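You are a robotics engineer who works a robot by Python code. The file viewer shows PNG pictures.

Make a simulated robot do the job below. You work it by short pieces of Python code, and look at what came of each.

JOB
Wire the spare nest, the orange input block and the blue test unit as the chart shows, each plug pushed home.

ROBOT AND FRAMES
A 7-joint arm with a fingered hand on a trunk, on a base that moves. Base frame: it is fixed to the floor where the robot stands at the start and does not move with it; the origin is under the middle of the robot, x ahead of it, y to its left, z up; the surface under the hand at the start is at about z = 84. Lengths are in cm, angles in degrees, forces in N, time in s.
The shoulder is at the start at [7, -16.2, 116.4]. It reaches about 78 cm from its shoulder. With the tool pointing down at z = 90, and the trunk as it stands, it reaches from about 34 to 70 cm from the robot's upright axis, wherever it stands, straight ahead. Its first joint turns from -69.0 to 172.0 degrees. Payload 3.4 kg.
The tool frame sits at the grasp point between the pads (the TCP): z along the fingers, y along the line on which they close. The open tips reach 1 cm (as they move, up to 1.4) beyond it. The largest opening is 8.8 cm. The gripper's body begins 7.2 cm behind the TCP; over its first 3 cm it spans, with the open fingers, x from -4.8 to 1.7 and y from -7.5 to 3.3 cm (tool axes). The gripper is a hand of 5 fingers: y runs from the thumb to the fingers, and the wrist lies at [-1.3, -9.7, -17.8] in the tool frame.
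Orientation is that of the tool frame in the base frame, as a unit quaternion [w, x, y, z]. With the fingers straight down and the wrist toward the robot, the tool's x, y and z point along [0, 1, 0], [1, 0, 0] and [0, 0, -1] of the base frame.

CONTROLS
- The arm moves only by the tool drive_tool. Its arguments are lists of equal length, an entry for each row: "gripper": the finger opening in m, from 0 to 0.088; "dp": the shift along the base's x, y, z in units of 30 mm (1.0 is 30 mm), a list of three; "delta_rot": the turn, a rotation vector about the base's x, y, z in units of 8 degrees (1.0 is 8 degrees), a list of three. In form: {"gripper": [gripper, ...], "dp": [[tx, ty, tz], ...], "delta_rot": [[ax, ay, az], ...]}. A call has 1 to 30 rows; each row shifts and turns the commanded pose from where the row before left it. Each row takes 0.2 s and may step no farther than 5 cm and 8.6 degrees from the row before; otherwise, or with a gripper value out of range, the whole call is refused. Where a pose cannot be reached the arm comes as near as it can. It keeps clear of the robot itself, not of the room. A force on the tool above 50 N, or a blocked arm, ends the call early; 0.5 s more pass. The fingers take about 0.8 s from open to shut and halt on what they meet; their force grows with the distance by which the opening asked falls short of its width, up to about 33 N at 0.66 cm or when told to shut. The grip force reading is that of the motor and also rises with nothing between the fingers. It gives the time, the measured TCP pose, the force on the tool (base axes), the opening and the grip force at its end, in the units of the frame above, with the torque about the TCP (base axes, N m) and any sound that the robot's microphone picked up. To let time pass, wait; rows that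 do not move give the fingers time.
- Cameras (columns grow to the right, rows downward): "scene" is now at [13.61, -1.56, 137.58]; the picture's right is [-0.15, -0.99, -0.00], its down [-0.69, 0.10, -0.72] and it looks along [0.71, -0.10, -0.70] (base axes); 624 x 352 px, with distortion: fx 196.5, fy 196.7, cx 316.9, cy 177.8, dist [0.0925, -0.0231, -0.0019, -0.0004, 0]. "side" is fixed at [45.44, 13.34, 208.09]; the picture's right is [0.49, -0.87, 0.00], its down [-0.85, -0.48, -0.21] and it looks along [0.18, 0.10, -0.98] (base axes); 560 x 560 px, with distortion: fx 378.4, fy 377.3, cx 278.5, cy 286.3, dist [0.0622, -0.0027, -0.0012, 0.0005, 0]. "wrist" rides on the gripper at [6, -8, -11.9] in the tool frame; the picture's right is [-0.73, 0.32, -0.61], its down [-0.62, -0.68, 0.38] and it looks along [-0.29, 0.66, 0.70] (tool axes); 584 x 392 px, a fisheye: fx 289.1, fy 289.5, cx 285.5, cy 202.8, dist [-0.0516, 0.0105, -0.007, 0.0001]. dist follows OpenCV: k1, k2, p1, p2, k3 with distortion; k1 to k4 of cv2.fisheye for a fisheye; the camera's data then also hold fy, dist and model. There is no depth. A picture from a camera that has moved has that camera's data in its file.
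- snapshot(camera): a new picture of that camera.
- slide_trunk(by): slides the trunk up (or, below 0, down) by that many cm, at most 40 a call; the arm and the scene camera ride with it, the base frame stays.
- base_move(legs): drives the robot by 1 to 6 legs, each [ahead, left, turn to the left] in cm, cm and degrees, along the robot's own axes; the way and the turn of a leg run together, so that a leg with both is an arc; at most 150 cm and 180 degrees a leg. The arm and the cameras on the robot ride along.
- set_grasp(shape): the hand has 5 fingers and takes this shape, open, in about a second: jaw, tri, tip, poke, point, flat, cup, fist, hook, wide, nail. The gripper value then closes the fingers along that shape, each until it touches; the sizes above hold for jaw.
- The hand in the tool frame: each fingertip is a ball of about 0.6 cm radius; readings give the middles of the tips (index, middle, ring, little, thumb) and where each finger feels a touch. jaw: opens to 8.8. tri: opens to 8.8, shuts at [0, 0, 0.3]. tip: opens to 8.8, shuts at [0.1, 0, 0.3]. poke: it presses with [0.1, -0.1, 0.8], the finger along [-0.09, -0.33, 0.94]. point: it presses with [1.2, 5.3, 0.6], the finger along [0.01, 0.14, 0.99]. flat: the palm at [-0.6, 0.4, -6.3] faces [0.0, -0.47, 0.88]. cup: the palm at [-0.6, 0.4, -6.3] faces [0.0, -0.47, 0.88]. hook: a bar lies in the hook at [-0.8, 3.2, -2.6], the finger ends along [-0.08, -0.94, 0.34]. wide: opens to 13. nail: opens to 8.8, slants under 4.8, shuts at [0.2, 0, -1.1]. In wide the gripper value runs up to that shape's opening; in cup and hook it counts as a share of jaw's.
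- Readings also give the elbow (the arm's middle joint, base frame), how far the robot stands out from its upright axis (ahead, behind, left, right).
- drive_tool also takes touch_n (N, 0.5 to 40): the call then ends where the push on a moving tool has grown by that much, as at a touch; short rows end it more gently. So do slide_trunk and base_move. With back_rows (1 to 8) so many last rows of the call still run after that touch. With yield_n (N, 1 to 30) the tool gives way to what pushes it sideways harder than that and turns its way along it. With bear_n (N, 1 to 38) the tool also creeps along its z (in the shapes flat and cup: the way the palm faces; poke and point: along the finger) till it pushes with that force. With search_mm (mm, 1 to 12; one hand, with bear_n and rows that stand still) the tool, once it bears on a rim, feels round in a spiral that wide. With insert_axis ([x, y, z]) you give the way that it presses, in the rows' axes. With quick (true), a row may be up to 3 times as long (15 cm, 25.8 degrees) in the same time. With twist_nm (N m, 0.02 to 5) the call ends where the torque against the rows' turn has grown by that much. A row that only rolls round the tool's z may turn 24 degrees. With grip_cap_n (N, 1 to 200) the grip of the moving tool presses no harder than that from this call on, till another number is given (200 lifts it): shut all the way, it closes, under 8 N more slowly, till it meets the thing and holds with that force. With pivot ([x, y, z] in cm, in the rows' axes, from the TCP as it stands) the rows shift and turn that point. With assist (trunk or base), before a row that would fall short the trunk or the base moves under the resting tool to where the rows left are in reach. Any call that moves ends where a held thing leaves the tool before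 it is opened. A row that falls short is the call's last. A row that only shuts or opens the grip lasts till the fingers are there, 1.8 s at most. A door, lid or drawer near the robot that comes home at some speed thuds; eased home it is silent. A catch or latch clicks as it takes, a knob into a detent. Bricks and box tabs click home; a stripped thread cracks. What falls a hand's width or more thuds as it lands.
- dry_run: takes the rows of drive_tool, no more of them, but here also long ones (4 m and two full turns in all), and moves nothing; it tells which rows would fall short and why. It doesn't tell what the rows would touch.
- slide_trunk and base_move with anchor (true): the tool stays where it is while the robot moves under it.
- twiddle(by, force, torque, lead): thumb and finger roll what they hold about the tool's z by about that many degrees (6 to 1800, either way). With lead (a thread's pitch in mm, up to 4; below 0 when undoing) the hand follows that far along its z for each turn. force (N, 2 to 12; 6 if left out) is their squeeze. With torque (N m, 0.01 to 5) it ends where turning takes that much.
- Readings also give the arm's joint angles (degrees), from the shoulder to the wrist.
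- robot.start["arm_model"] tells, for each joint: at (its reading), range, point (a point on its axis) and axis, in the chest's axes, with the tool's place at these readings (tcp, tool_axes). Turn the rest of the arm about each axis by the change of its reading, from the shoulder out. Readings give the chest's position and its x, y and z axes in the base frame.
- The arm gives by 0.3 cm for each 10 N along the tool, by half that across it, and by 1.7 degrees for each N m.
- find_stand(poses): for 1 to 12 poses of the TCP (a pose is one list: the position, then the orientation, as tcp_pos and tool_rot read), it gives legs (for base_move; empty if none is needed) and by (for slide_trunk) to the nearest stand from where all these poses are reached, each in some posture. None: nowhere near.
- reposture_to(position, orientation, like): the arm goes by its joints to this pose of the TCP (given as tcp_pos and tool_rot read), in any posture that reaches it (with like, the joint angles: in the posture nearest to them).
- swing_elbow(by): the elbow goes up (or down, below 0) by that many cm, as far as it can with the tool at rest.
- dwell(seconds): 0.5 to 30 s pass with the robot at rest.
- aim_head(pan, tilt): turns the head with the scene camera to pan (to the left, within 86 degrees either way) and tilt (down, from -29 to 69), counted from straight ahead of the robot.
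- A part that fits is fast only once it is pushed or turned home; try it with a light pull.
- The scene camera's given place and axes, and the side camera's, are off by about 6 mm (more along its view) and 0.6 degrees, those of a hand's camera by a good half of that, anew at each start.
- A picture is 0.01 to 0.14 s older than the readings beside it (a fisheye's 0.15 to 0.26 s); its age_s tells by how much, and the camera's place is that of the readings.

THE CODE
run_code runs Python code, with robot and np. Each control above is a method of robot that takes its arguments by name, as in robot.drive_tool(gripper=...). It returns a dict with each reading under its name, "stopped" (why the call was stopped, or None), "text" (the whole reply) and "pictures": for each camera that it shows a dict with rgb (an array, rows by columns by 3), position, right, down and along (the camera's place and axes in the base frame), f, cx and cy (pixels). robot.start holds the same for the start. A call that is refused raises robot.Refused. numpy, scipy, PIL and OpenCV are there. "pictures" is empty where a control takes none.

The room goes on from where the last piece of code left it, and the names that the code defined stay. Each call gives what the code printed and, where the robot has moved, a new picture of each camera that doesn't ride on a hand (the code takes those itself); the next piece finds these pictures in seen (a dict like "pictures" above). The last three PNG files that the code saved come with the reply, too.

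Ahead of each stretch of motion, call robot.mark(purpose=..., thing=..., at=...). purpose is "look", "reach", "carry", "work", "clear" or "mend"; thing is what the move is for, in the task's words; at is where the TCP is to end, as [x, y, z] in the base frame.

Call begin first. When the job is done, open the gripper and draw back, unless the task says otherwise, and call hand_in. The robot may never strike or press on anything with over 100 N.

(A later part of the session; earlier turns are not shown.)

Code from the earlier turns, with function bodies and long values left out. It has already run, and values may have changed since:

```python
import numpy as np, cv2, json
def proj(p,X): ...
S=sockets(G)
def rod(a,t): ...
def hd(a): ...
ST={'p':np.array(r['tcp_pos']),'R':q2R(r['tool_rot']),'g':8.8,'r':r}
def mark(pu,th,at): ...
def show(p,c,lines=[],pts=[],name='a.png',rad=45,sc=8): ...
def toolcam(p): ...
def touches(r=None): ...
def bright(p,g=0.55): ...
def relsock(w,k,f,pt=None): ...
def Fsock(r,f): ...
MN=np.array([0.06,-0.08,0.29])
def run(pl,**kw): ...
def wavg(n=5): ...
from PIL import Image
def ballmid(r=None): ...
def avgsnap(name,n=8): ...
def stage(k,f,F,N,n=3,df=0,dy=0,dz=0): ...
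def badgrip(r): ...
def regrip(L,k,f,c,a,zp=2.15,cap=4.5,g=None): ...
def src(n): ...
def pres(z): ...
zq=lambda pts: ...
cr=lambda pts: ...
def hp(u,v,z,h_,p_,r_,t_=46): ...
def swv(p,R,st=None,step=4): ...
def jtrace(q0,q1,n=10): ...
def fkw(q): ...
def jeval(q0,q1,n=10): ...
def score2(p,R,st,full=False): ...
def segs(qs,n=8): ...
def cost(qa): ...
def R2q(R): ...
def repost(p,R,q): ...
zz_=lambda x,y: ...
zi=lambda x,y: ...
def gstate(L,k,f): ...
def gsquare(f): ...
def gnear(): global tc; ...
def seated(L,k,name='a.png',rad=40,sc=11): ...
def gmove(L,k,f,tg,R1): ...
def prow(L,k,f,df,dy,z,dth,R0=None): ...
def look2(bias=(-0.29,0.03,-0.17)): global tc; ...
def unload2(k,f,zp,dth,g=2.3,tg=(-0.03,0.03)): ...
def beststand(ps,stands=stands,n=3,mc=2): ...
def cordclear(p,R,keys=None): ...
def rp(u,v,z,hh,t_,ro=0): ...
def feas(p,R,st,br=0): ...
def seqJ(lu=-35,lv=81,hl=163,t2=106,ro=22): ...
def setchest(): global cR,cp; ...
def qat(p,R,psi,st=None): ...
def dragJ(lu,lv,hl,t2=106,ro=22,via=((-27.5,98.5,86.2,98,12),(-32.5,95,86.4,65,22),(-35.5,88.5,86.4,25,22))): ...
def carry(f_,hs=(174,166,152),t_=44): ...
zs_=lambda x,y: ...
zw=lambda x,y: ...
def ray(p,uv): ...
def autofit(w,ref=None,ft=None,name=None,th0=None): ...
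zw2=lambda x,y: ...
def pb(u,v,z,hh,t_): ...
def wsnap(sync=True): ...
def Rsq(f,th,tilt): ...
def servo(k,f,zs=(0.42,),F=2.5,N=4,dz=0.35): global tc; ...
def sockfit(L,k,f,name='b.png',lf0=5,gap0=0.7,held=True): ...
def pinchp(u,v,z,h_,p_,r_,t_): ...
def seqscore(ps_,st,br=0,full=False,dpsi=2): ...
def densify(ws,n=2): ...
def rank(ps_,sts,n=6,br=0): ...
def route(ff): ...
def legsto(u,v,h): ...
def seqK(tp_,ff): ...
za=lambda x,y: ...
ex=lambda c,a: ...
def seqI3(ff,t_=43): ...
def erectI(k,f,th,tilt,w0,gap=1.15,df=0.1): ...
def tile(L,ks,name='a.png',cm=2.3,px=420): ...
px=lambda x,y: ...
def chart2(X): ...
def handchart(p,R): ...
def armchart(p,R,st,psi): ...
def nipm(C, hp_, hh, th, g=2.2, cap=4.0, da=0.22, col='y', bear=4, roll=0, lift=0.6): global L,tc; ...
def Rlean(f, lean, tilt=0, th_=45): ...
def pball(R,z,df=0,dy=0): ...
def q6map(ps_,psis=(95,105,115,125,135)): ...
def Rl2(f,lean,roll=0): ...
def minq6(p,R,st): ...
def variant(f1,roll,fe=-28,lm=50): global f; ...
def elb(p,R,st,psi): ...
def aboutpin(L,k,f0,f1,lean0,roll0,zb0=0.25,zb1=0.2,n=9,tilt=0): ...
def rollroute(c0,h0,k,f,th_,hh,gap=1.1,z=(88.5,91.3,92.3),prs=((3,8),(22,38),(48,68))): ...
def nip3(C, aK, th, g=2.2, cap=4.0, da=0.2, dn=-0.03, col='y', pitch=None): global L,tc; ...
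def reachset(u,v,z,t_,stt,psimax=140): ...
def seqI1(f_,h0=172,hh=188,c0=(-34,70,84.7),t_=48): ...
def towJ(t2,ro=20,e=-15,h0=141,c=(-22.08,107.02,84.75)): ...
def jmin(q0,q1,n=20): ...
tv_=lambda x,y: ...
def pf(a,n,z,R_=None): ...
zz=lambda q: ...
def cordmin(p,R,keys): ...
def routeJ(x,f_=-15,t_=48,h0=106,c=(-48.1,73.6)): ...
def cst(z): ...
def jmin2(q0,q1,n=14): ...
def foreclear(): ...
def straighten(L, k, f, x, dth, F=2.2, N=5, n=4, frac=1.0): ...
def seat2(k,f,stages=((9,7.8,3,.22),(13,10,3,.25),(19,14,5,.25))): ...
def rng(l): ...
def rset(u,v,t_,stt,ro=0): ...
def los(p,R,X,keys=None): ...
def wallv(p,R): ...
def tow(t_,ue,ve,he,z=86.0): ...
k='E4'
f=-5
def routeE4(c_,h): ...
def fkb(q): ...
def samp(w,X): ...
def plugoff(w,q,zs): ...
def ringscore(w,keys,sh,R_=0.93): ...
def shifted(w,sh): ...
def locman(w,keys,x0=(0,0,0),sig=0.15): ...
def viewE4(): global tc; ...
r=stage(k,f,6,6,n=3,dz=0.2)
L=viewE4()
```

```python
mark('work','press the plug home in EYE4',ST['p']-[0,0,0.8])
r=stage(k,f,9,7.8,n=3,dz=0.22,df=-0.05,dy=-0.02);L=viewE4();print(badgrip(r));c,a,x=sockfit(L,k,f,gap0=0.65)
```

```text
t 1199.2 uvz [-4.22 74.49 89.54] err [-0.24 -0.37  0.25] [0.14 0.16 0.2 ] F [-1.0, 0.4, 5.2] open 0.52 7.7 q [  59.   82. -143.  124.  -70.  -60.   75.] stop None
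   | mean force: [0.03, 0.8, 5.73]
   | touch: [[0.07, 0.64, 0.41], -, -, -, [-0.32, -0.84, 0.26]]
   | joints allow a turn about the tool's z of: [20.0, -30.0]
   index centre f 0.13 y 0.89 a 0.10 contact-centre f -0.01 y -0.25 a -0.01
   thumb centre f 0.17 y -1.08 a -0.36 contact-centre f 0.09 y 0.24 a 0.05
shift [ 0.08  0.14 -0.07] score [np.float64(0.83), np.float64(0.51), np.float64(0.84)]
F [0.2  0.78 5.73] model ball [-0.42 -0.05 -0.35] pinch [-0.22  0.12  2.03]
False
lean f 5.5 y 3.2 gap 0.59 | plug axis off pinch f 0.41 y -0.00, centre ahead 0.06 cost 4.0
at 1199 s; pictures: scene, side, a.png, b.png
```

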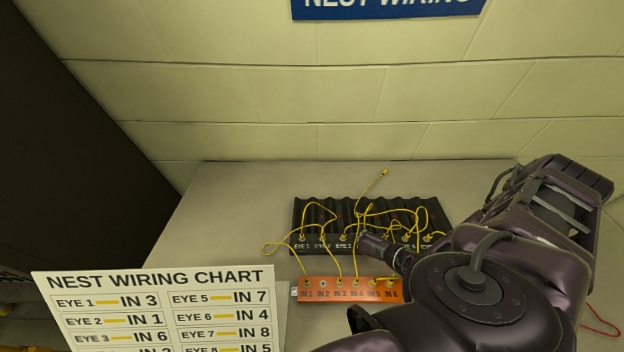

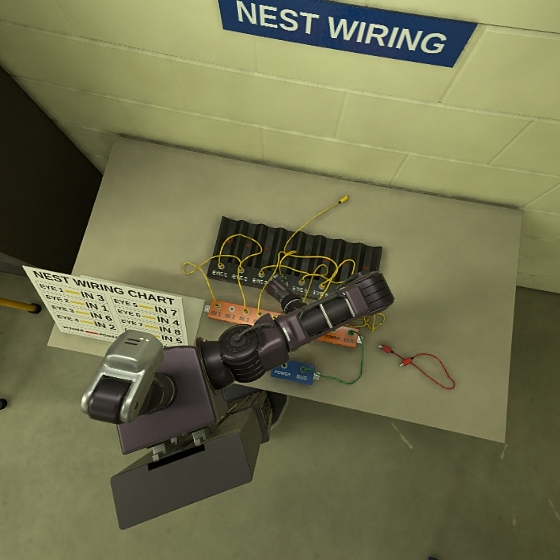

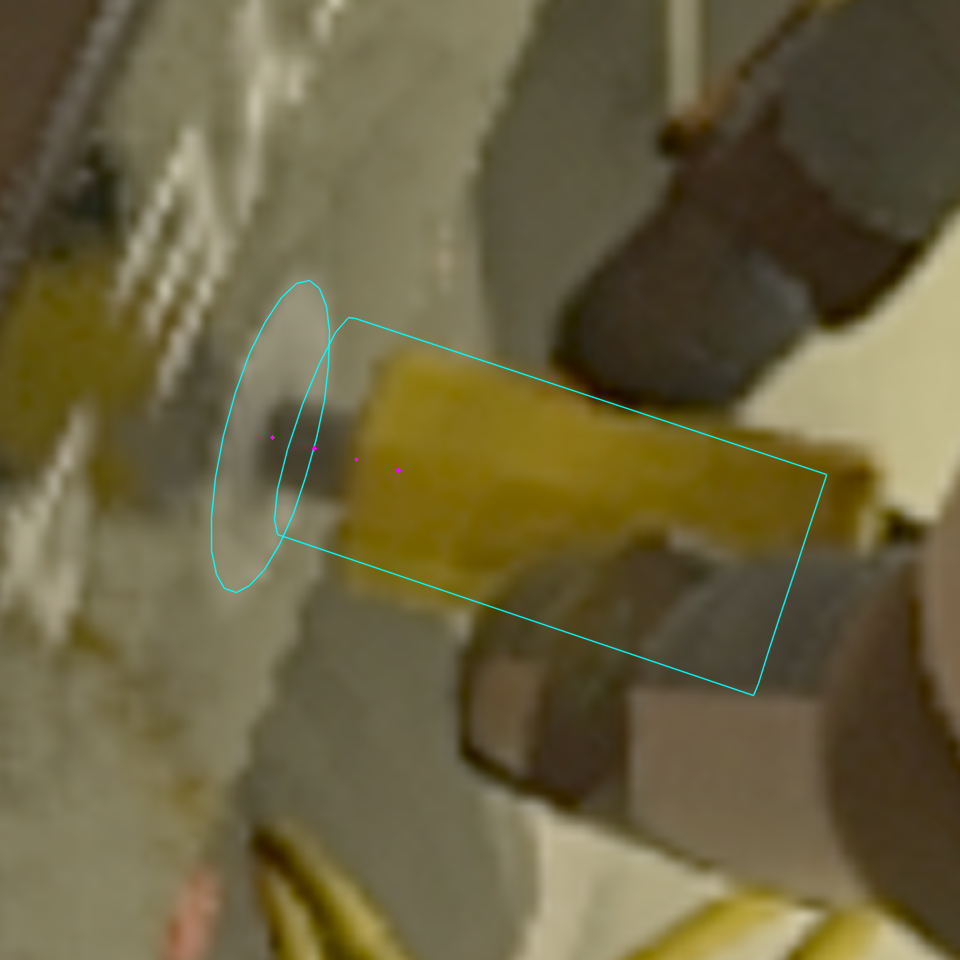

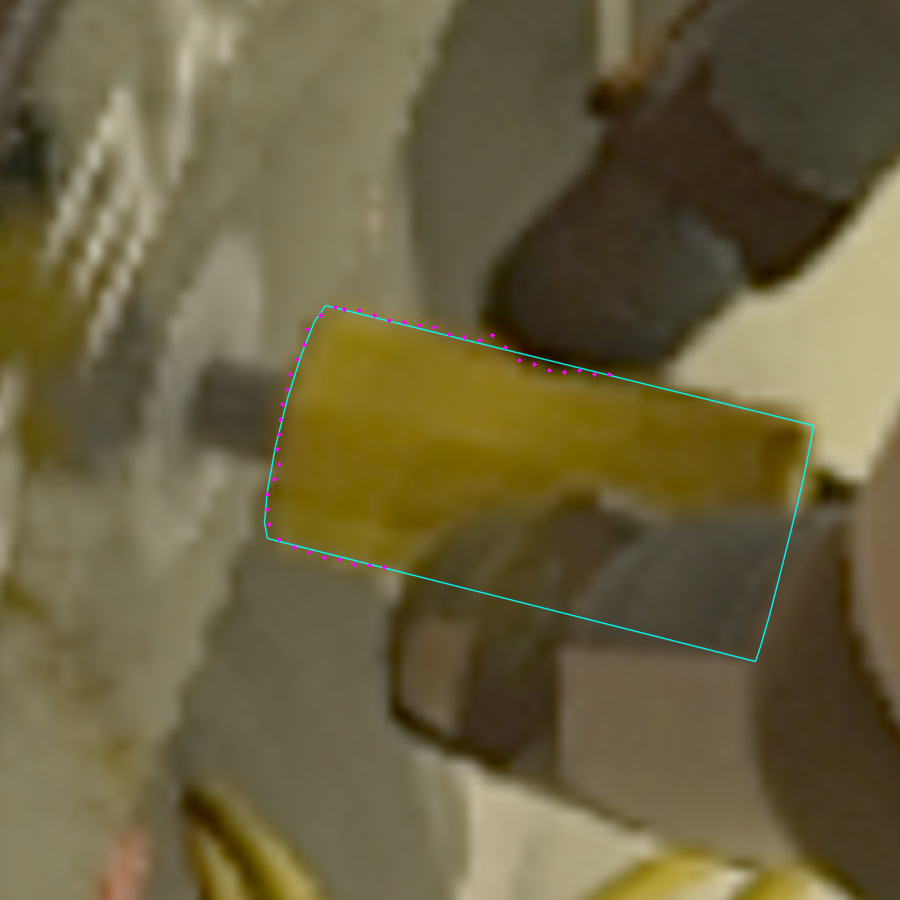

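```python
mark('work','press the plug home in EYE4',ST['p']-[0,0,0.7])
for F_,N_,n_,dz_ in ((13,10,3,.27),(19,14,5,.27)):
    Fs=Fsock(ST['r'],f);df,dy=np.clip(np.sign(Fs[:2])*np.maximum(np.abs(Fs[:2])-0.8,0)*0.04,-0.06,0.06)
    r=stage(k,f,F_,N_,n=n_,df=df,dy=dy,dz=dz_);L=viewE4()
    if 'snap' in r['text'] or 'click' in r['text']: print('SNAP');break
    if badgrip(r) or r['stopped'] or np.hypot(*Fsock(r,f)[:2])>3.5: print('check');break
```

```text
t 1200.0 uvz [-4.39 74.43 89.32] err [-0.22 -0.22  0.3 ] [-0.04 -0.15 -0.15] F [-2.3, 1.2, 7.9] open 0.34 9.6 q [  58.   81. -143.  123.  -70.  -61.   75.] stop None
   | mean force: [-1.23, 1.04, 8.26]
   | touch: [[0.02, 0.63, 0.42], -, -, -, [-0.48, -0.69, 0.32]]
   | joints allow a turn about the tool's z of: [20.0, -130.0]
   index centre f 0.13 y 0.89 a 0.10 contact-centre f 0.03 y -0.26 a -0.04
   thumb centre f 0.30 y -0.91 a -0.44 contact-centre f 0.11 y 0.22 a 0.06
shift [ 0.12  0.18 -0.13] score [np.float64(0.81), np.float64(0.4), np.float64(0.81)]
F [-0.98  1.28  8.26] model ball [-0.4   0.   -0.63] pinch [-0.15  0.25  1.79]
t 1201.5 uvz [-4.42 74.22 88.74] err [-0.42 -0.32  0.01] [ 0.26 -0.07 -0.01] F [-3.4, -0.2, 14.2] open 0.29 14.5 q [  57.   80. -143.  122.  -70.  -63.   76.] stop None
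   | mean force: [-3.74, 0.22, 13.25]
   | touch: [[0.0, 0.42, 0.51], -, -, -, [-0.95, -0.56, 0.17]]
   | joints allow a turn about the tool's z of: [20.0, -130.0]
   index centre f 0.04 y 0.74 a 0.18 contact-centre f 0.19 y -0.32 a -0.08
   thumb centre f 0.48 y -0.93 a -0.89 contact-centre f 0.14 y 0.37 a 0.06
shift [-0.02  0.1  -0.06] score [np.float64(0.7), np.float64(0.32), np.float64(0.67)]
F [-3.61  1.   13.25] model ball [-0.73  0.06 -1.09] pinch [-0.45  0.21  1.51]
check
at 1202 s; pictures: scene, side, a.png
```

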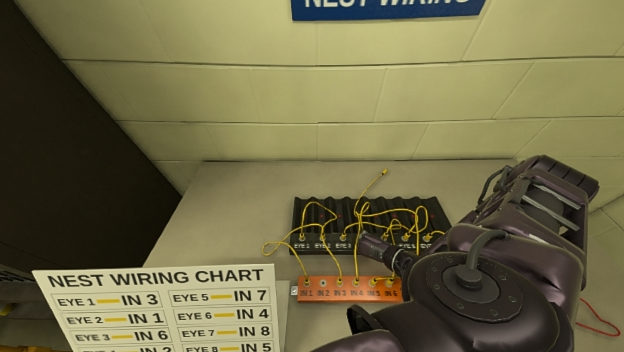

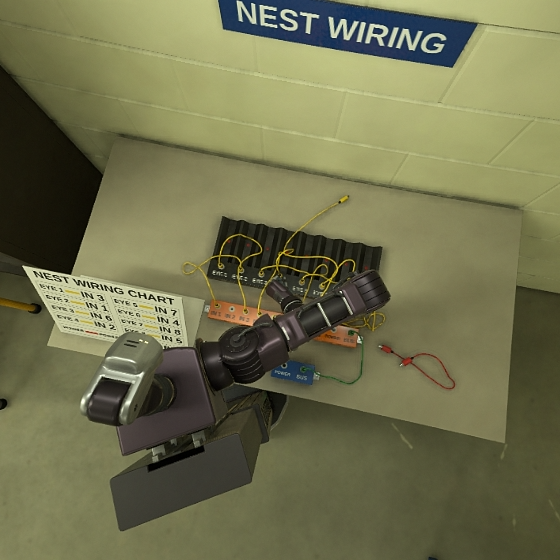

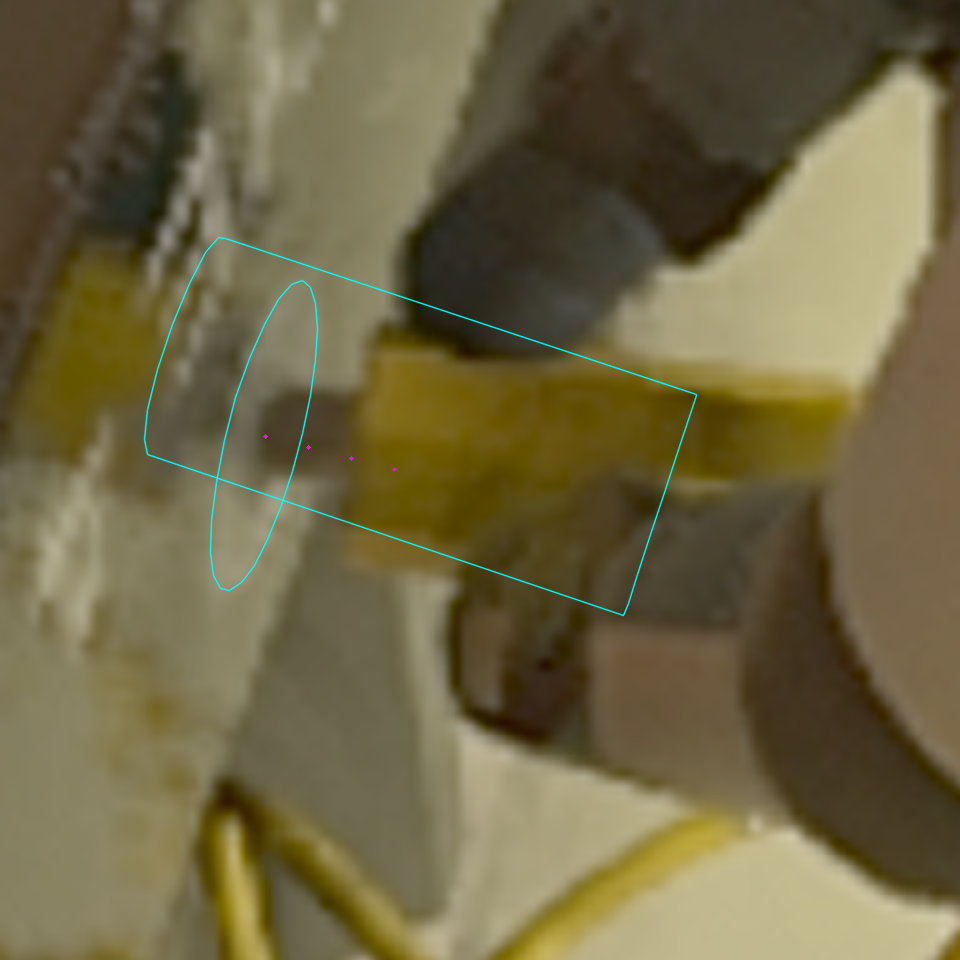

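```python
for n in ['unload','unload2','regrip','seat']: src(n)
L=wavg(4);L=locman(L,['E3','E4','E5'],sig=0.12);tc=toolcam(L)
Image.fromarray(cv2.resize(bright(L,0.7)['rgb'],None,fx=2,fy=2,interpolation=cv2.INTER_CUBIC)).save('a.png')
c,a,x=sockfit(L,k,f,gap0=0.55,lf0=-12)
print([relsock(L,k,f,np.array(ST['r']['fingertips'][i])) for i in (0,4)])
```

```text
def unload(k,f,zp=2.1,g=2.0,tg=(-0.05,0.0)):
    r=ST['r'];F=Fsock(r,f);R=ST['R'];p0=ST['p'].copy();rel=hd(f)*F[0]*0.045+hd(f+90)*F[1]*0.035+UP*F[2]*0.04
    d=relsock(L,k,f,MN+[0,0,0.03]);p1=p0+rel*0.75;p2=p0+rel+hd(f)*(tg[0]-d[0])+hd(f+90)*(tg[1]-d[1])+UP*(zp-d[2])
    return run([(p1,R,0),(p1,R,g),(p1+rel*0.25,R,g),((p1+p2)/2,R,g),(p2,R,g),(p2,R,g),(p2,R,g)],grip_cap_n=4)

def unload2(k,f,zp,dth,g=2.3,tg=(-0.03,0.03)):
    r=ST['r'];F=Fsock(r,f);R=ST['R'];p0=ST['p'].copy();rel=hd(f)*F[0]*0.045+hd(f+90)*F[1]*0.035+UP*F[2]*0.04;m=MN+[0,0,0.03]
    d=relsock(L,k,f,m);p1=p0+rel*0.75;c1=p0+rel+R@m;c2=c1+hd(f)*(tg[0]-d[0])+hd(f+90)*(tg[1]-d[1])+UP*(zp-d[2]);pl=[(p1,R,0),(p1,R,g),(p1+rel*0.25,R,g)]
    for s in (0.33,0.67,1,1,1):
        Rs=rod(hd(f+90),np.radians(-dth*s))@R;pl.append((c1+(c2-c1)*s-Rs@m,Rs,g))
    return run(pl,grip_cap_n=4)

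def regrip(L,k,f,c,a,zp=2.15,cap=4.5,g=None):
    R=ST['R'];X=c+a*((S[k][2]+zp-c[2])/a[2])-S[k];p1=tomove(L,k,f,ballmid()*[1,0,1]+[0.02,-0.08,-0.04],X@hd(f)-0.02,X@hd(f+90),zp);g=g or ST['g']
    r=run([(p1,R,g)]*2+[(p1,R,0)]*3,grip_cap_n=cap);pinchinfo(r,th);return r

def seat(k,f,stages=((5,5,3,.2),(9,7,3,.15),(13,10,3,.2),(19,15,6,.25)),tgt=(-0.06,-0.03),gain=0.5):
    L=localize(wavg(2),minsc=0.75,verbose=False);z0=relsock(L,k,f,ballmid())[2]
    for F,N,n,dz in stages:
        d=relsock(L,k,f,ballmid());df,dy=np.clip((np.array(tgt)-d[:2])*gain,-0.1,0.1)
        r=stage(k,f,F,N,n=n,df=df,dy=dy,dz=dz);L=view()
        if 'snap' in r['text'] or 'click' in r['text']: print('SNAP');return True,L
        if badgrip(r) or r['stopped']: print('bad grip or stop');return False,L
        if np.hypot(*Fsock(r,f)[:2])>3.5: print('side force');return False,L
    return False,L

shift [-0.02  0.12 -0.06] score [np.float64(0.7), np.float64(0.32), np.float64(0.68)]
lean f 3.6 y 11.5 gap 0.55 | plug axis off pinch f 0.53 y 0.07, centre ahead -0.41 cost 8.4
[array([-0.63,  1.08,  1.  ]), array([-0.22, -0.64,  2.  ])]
at 1202 s; pictures: a.png, b.png
```

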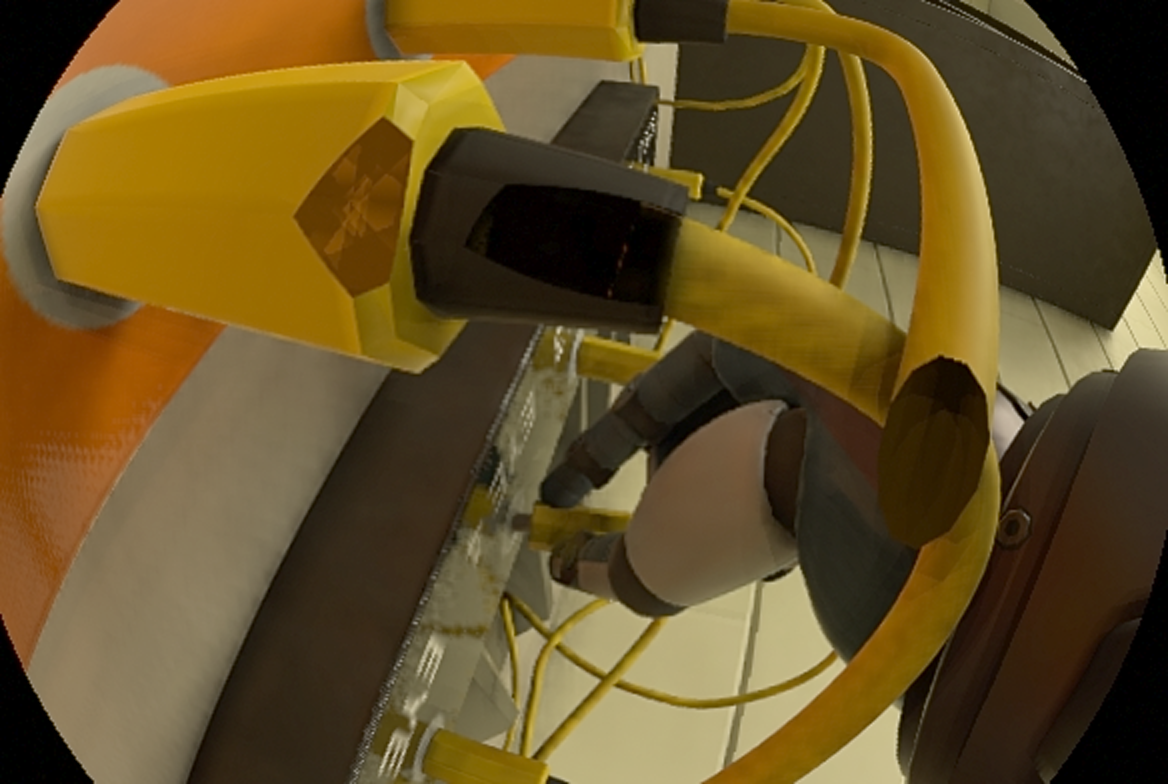

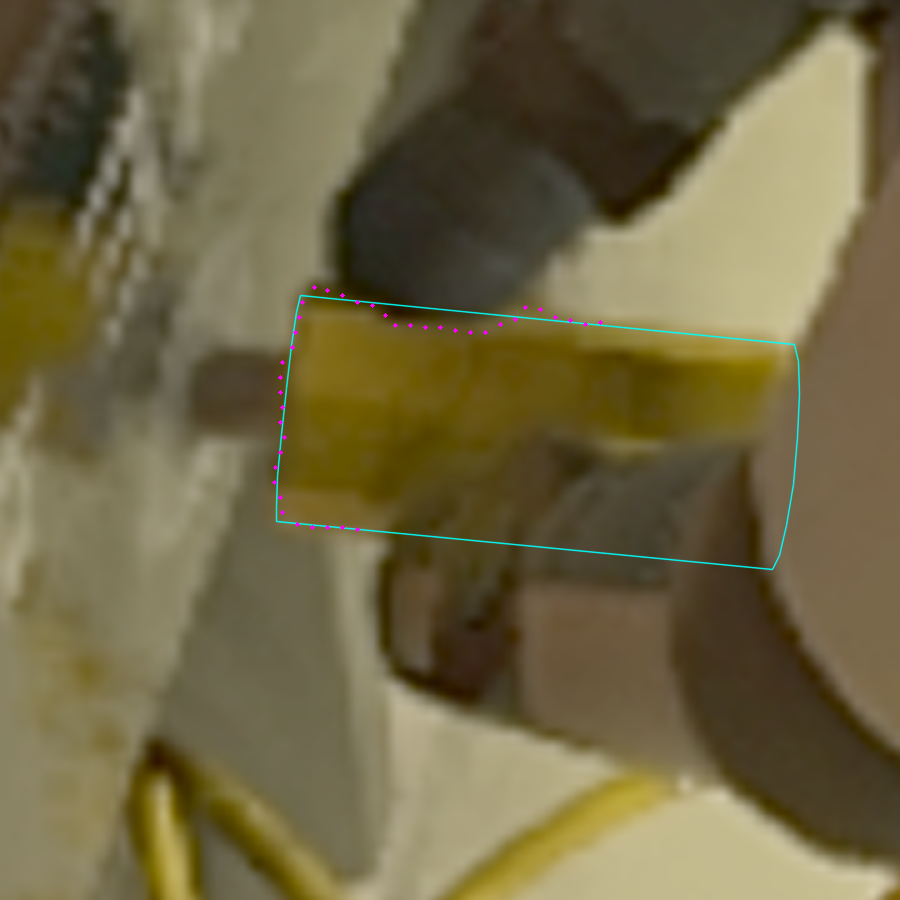

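```python
print(ST['r']['torque'],ST['r']['wrist_force'])
mark('mend','fresh grip on the plug standing in EYE4',ST['p']+[0,0,0.8])
r=unload2(k,f,2.1,-6,g=2.3,tg=(0.0,0.05))
L=viewE4();c,a,x=sockfit(L,k,f,gap0=0.55,lf0=3,held=False)
```

```text
[0.09, -0.02, -0.03] [-3.4, -0.2, 14.2]
t 1203.9 uvz [-4.21 75.13 89.7 ] err [ 0.34 -0.15 -0.37] [-0.1   0.02  0.11] F [-0.1, 0.0, -0.5] open 2.58 0.0 q [  60.   87. -138.  125.  -68.  -48.   77.] stop None
   | mean force: [-0.05, 0.24, -0.47]
   | joints allow a turn about the tool's z of: [30.0, -20.0]
numpy/lib/_function_base_impl.py:571: RuntimeWarning: Mean of empty slice.
  avg = a.mean(axis, **keepdims_kw)
numpy/_core/_methods.py:136: RuntimeWarning: invalid value encountered in divide
  ret = um.true_divide(
numpy/lib/_function_base_impl.py:3057: RuntimeWarning: Degrees of freedom <= 0 for slice
  c = cov(x, y, rowvar, dtype=dtype)
numpy/lib/_function_base_impl.py:2914: RuntimeWarning: divide by zero encountered in divide
  c *= np.true_divide(1, fact)
numpy/lib/_function_base_impl.py:2914: RuntimeWarning: invalid value encountered in multiply
  c *= np.true_divide(1, fact)
shift [0. 0. 0.] score [np.float64(nan), np.float64(0.67), np.float64(0.89)]
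F [ 0.    0.25 -0.47] model ball [-0.2  -0.05 -0.11] pinch [0.11 0.23 2.18]
lean f -30.9 y 50.3 gap 0.68 | plug axis off pinch f -0.62 y 0.79, centre ahead -0.60 cost 41.5
at 1204 s; pictures: scene, side, a.png, b.png
```

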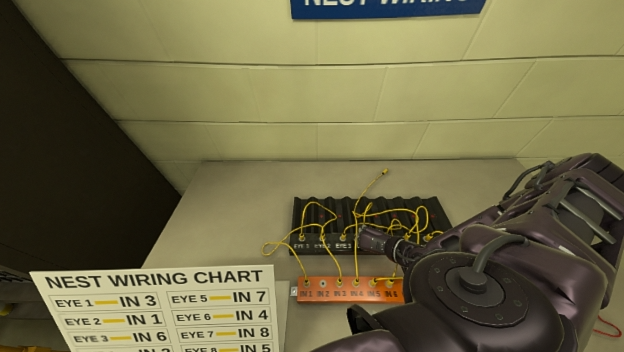

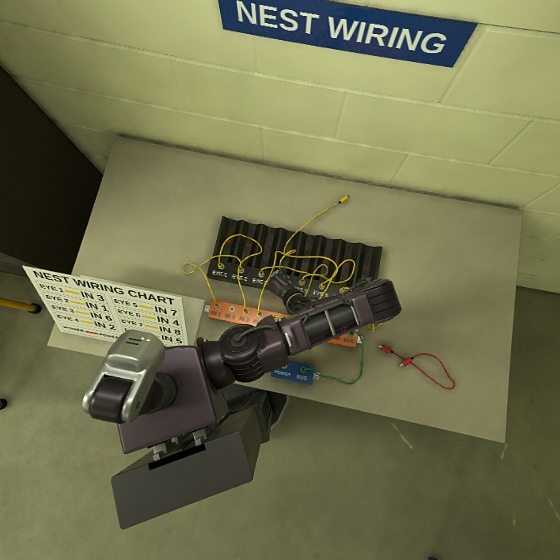

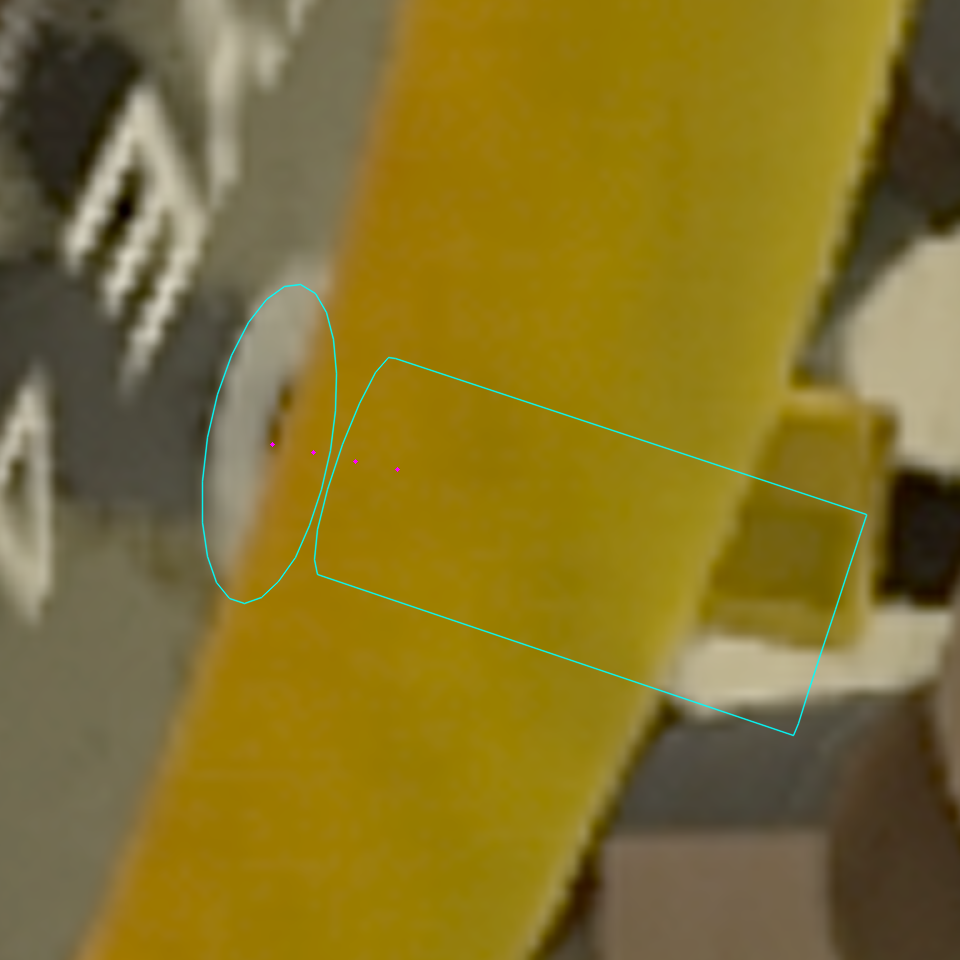

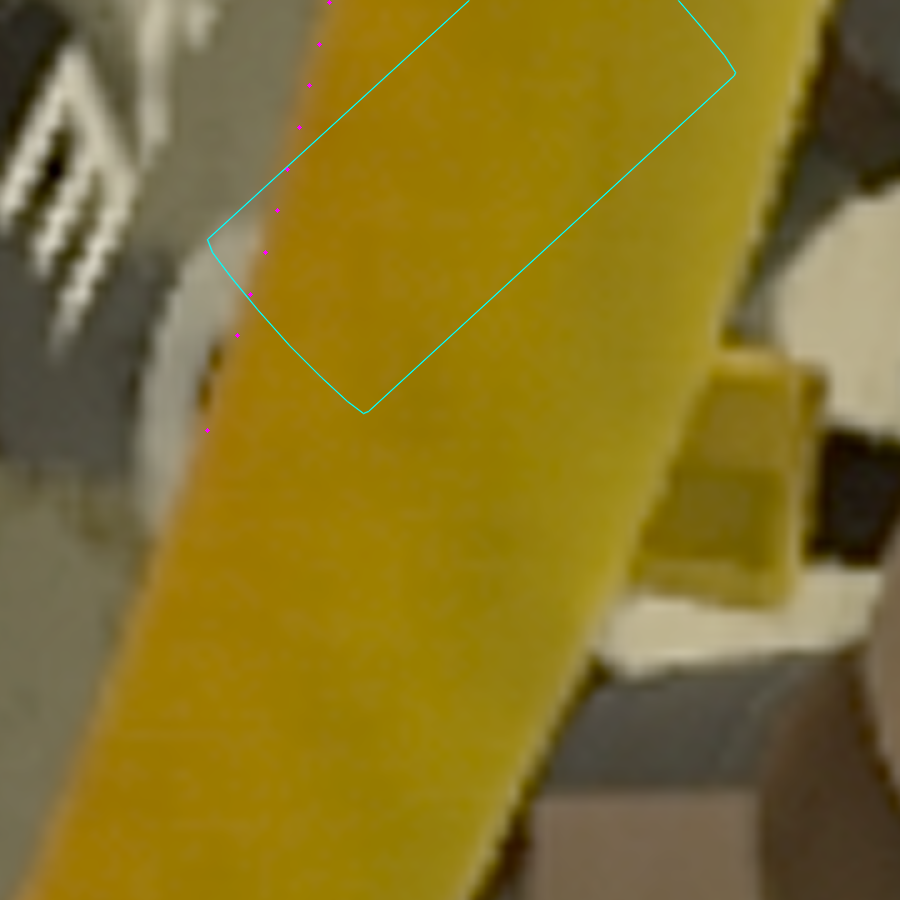

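```python
m=MN+[0,0,0.03];R=ST['R'];c1=ST['p']+R@m+hd(f)*(-0.05)+hd(f+90)*(-0.05);Rs=rod(hd(f+90),np.radians(-3.3))@R
mark('mend','fresh grip on the plug standing in EYE4',c1-Rs@m)
r=run([(c1-Rs@m,Rs,2.3)]*3)
L=viewE4();c,a,x=sockfit(L,k,f,gap0=0.6,lf0=3,held=False)
sc3=avgsnap('scene',6);sd3=avgsnap('side',6)
Image.fromarray(np.hstack([show(bright(sc3,0.7),S[k]+[0,0,2],[],[proj(sc3,S[k])],None,rad=25,sc=10),show(bright(sd3,0.7),S[k]+[0,0,2],[],[proj(sd3,S[k])],None,rad=25,sc=10)])).save('c.png')
```

```text
t 1204.6 uvz [-4.11 75.03 89.64] err [ 0.03 -0.34  0.13] [-0.22  0.27  0.01] F [0.0, 1.3, -0.9] open 2.58 0.0 q [  58.   85. -138.  124.  -70.  -54.   76.] stop None
   | mean force: [0.25, -0.13, 0.29]
   | joints allow a turn about the tool's z of: [30.0, -30.0]
shift [ 0.1   0.09 -0.04] score [np.float64(0.84), np.float64(0.68), np.float64(0.83)]
F [ 0.22 -0.18  0.29] model ball [-0.03 -0.24 -0.23] pinch [0.16 0.05 2.07]
lean f -0.0 y 0.9 gap 0.67 | plug axis off pinch f -0.17 y -0.01, centre ahead 0.05 cost 0.6
at 1205 s; pictures: scene, side, a.png, b.png, c.png
```

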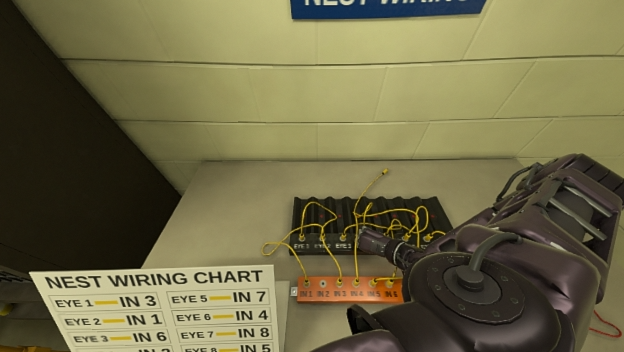

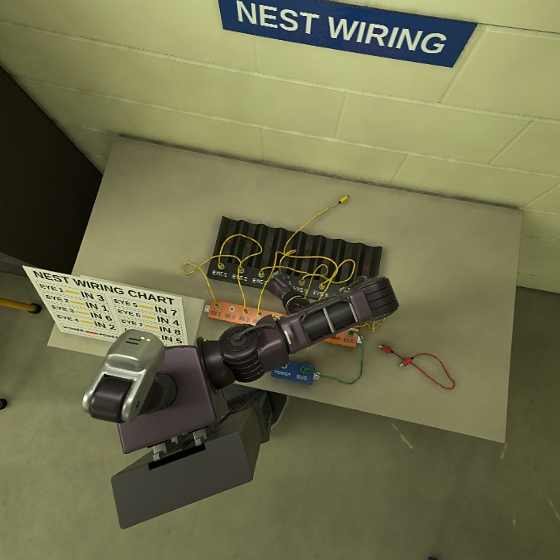

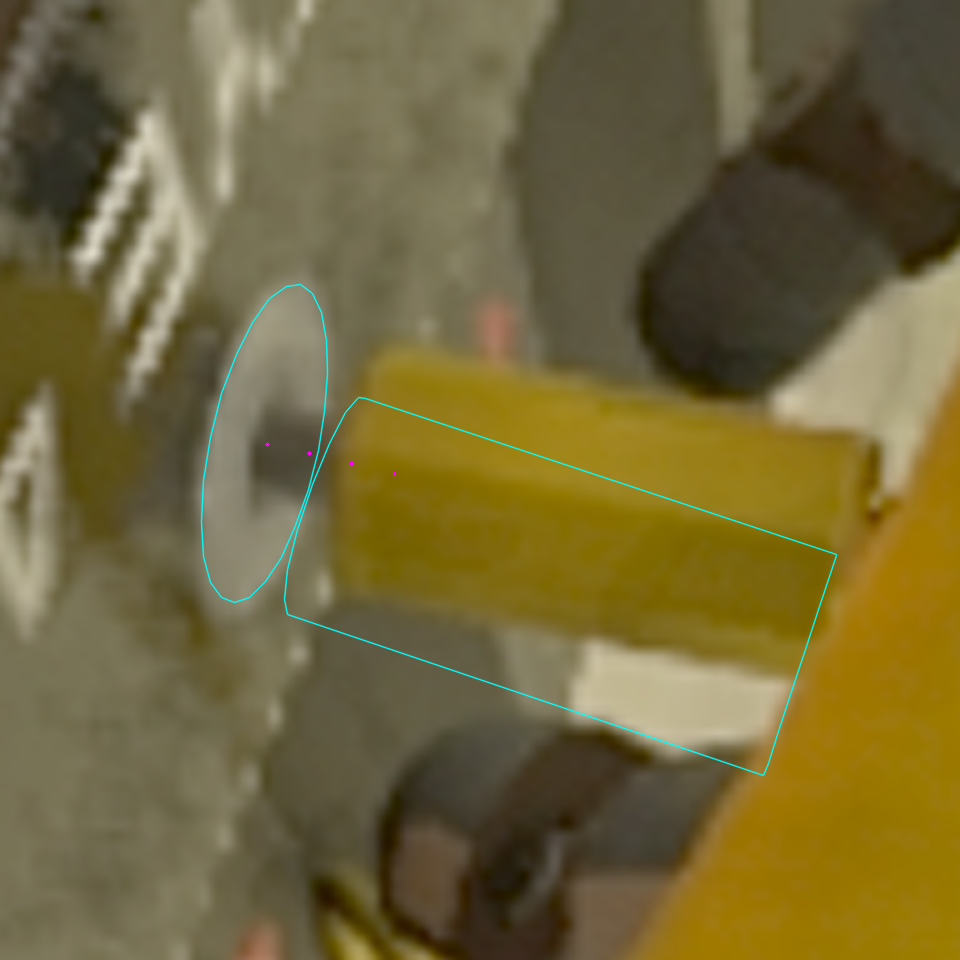

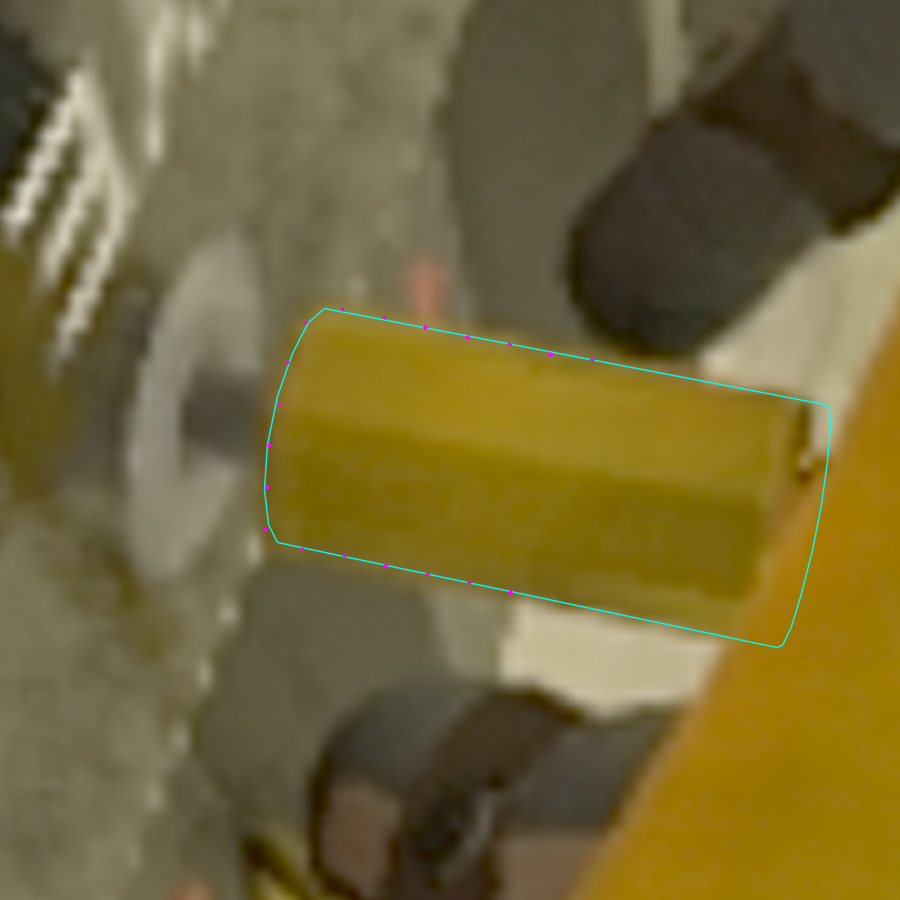

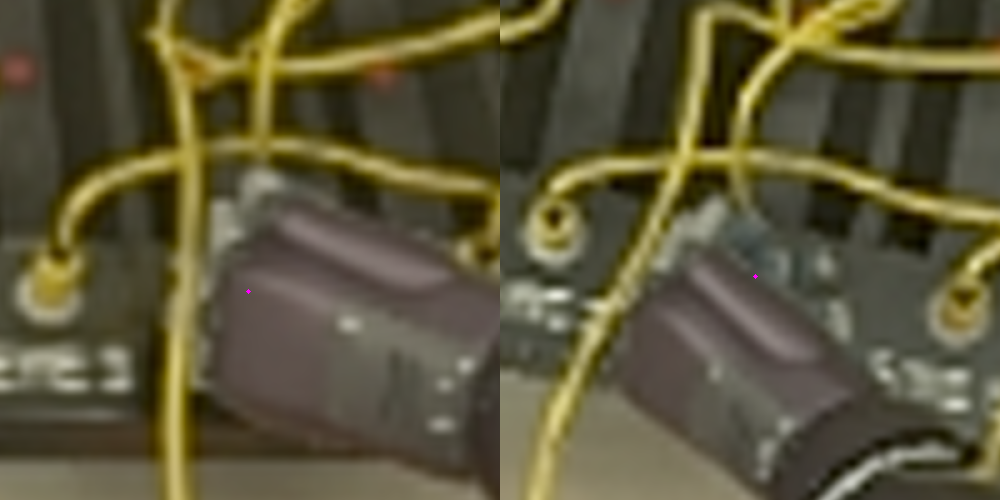

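```python
mark('mend','fresh grip on the plug standing in EYE4',ST['p'])
c_s=c+hd(f)*0.04
r=regrip(L,k,f,c_s,a,zp=2.15,cap=4.5)
L=viewE4();print(badgrip(r));c,a,x=sockfit(L,k,f,gap0=0.6,lf0=1)
print([relsock(L,k,f,np.array(ST['r']['fingertips'][i])) for i in (0,4)])
```

```text
t 1206.7 uvz [-3.95 74.98 89.69] err [ 0.02 -0.47  0.21] [-0.21  0.17  0.01] F [0.0, -0.1, 1.0] open 0.67 4.8 q [  58.   86. -138.  125.  -70.  -54.   76.] stop None
   | mean force: [-0.22, -0.09, -0.03]
   | touch: [[-0.01, 0.77, 0.29], -, -, -, [0.03, -0.62, 0.29]]
   | joints allow a turn about the tool's z of: [30.0, -30.0]
   index centre f 0.14 y 1.15 a 0.10 contact-centre f -0.06 y -0.38 a -0.15
   thumb centre f 0.06 y -1.20 a -0.05 contact-centre f -0.01 y 0.58 a 0.03
shift [ 0.03  0.19 -0.03] score [np.float64(0.81), np.float64(0.62), np.float64(0.85)]
F [-0.23 -0.04 -0.03] model ball [-0.08 -0.21 -0.14] pinch [0.17 0.04 2.07]
False
lean f 2.8 y 0.7 gap 0.62 | plug axis off pinch f -0.09 y 0.01, centre ahead 0.11 cost 4.6
[array([0.21, 1.21, 2.06]), array([ 0.14, -1.14,  2.08])]
at 1207 s; pictures: scene, side, a.png, b.png
```

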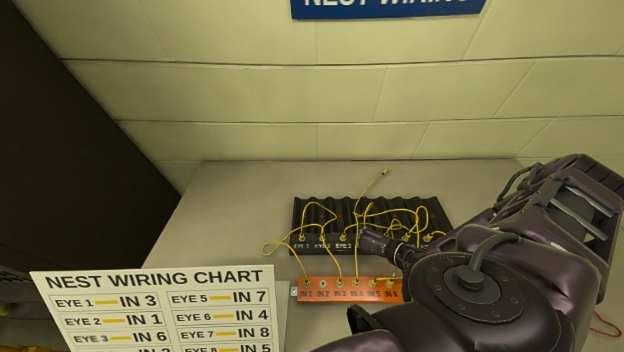

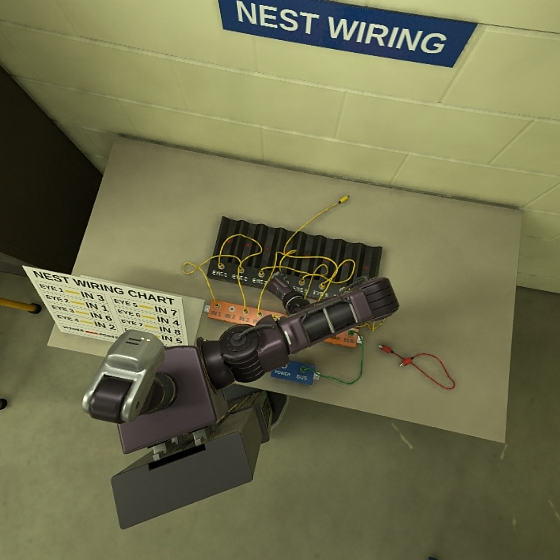

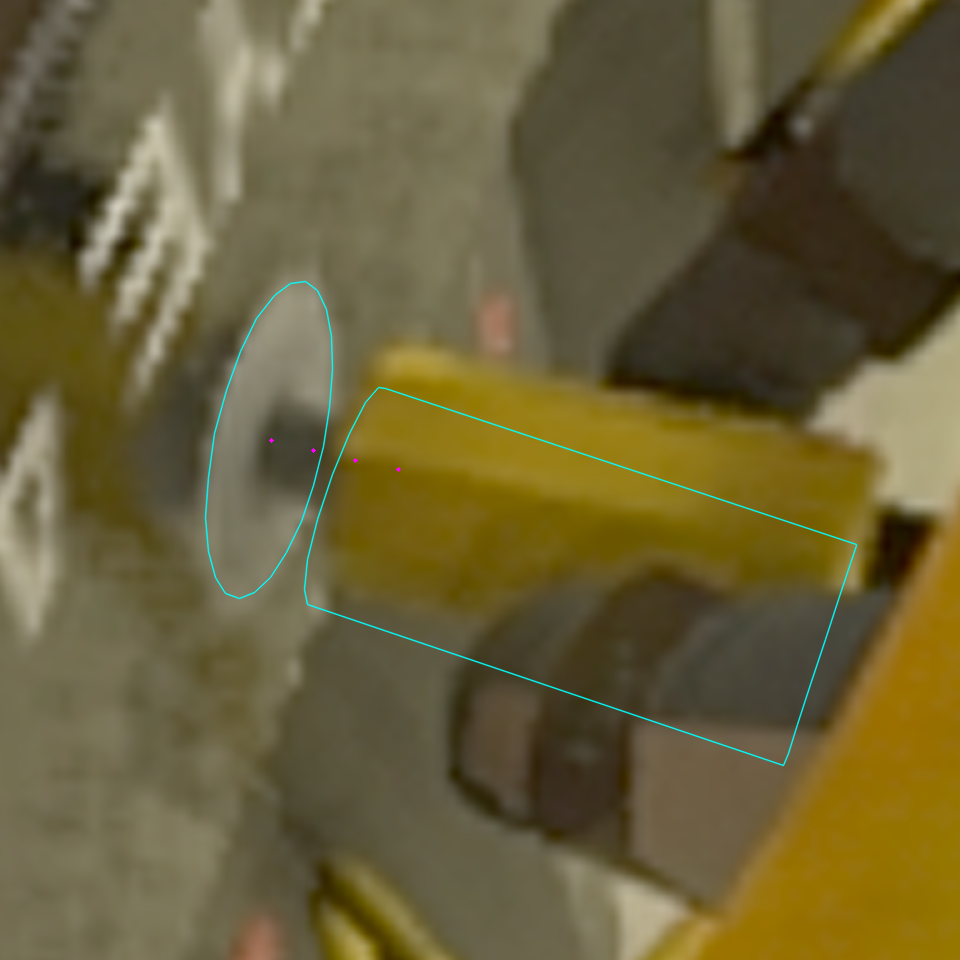

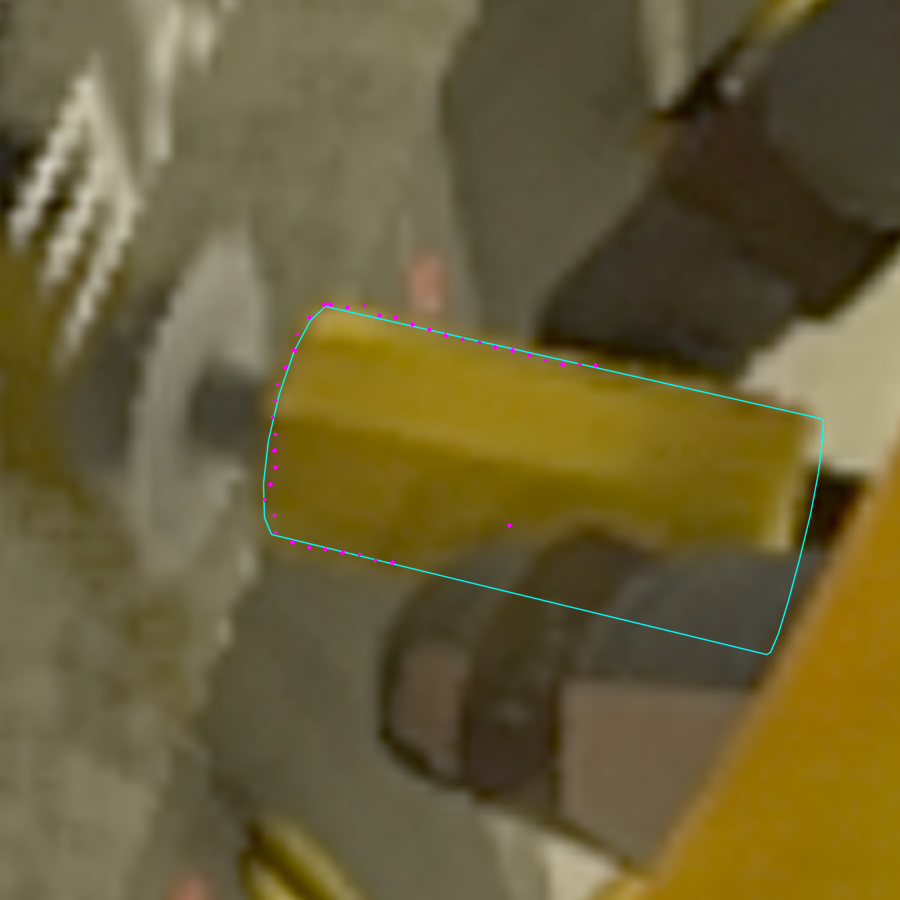

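```python
mark('work','press the plug home in EYE4',ST['p']-[0,0,0.9])
def press(stages,tgt=(0.02,-0.03),ff=(0.05,-0.07)):
    global L
    for F_,N_,n_,dz_ in stages:
        d=relsock(L,k,f,ballmid());df,dy=np.clip((np.array(tgt)-d[:2])*0.5+np.array(ff),-0.13,0.13)
        r=stage(k,f,F_,N_,n=n_,df=df,dy=dy,dz=dz_);L=viewE4()
        if 'snap' in r['text'] or 'click' in r['text']: print('SNAP');return True
        if badgrip(r) or r['stopped'] or np.hypot(*Fsock(r,f)[:2])>3.5: print('check');return False
    return False
done=press(((8,7.8,3,.35),(13,11,3,.3)))
c,a,x=sockfit(L,k,f,gap0=0.5,lf0=1)
```

```text
t 1207.7 uvz [-4.11 74.81 89.37] err [-0.25 -0.2   0.22] [0.02 0.04 0.1 ] F [-1.1, 0.3, 7.0] open 0.8 7.7 q [  57.   84. -138.  124.  -70.  -55.   76.] stop None
   | mean force: [0.14, 0.55, 6.93]
   | touch: [[-0.06, 0.85, 0.28], -, -, -, [-0.14, -0.55, 0.31]]
   | joints allow a turn about the tool's z of: [30.0, -30.0]
   index centre f 0.14 y 1.15 a 0.10 contact-centre f -0.04 y -0.30 a -0.20
   thumb centre f 0.15 y -0.89 a -0.33 contact-centre f 0.03 y 0.34 a 0.19
shift [ 0.04  0.1  -0.04] score [np.float64(0.7), np.float64(0.57), np.float64(0.85)]
F [0.25 0.51 6.93] model ball [-0.19 -0.21 -0.47] pinch [0.1  0.18 1.89]
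t 1208.9 uvz [-4.05 74.92 89.15] err [-0.05 -0.18  0.28] [ 0.17 -0.19 -0.07] F [-1.5, 1.2, 10.6] open 0.72 10.9 q [  57.   84. -138.  123.  -71.  -56.   77.] stop None
   | mean force: [-0.47, 0.86, 10.06]
   | touch: [[0.02, 0.87, 0.21], -, -, -, [-0.43, -0.36, 0.17]]
   | joints allow a turn about the tool's z of: [30.0, -30.0]
   index centre f 0.14 y 1.15 a 0.10 contact-centre f -0.14 y -0.28 a -0.18
   thumb centre f 0.33 y -0.78 a -0.50 contact-centre f -0.06 y 0.42 a 0.05
shift [ 0.02  0.08 -0.  ] score [np.float64(0.81), np.float64(0.49), np.float64(0.84)]
F [-0.28  0.94 10.06] model ball [-0.22 -0.23 -0.68] pinch [0.15 0.2  1.77]
lean f 2.9 y 6.1 gap 0.55 | plug axis off pinch f -0.06 y -0.02, centre ahead -0.11 cost 2.1
at 1209 s; pictures: scene, side, a.png, b.png
```

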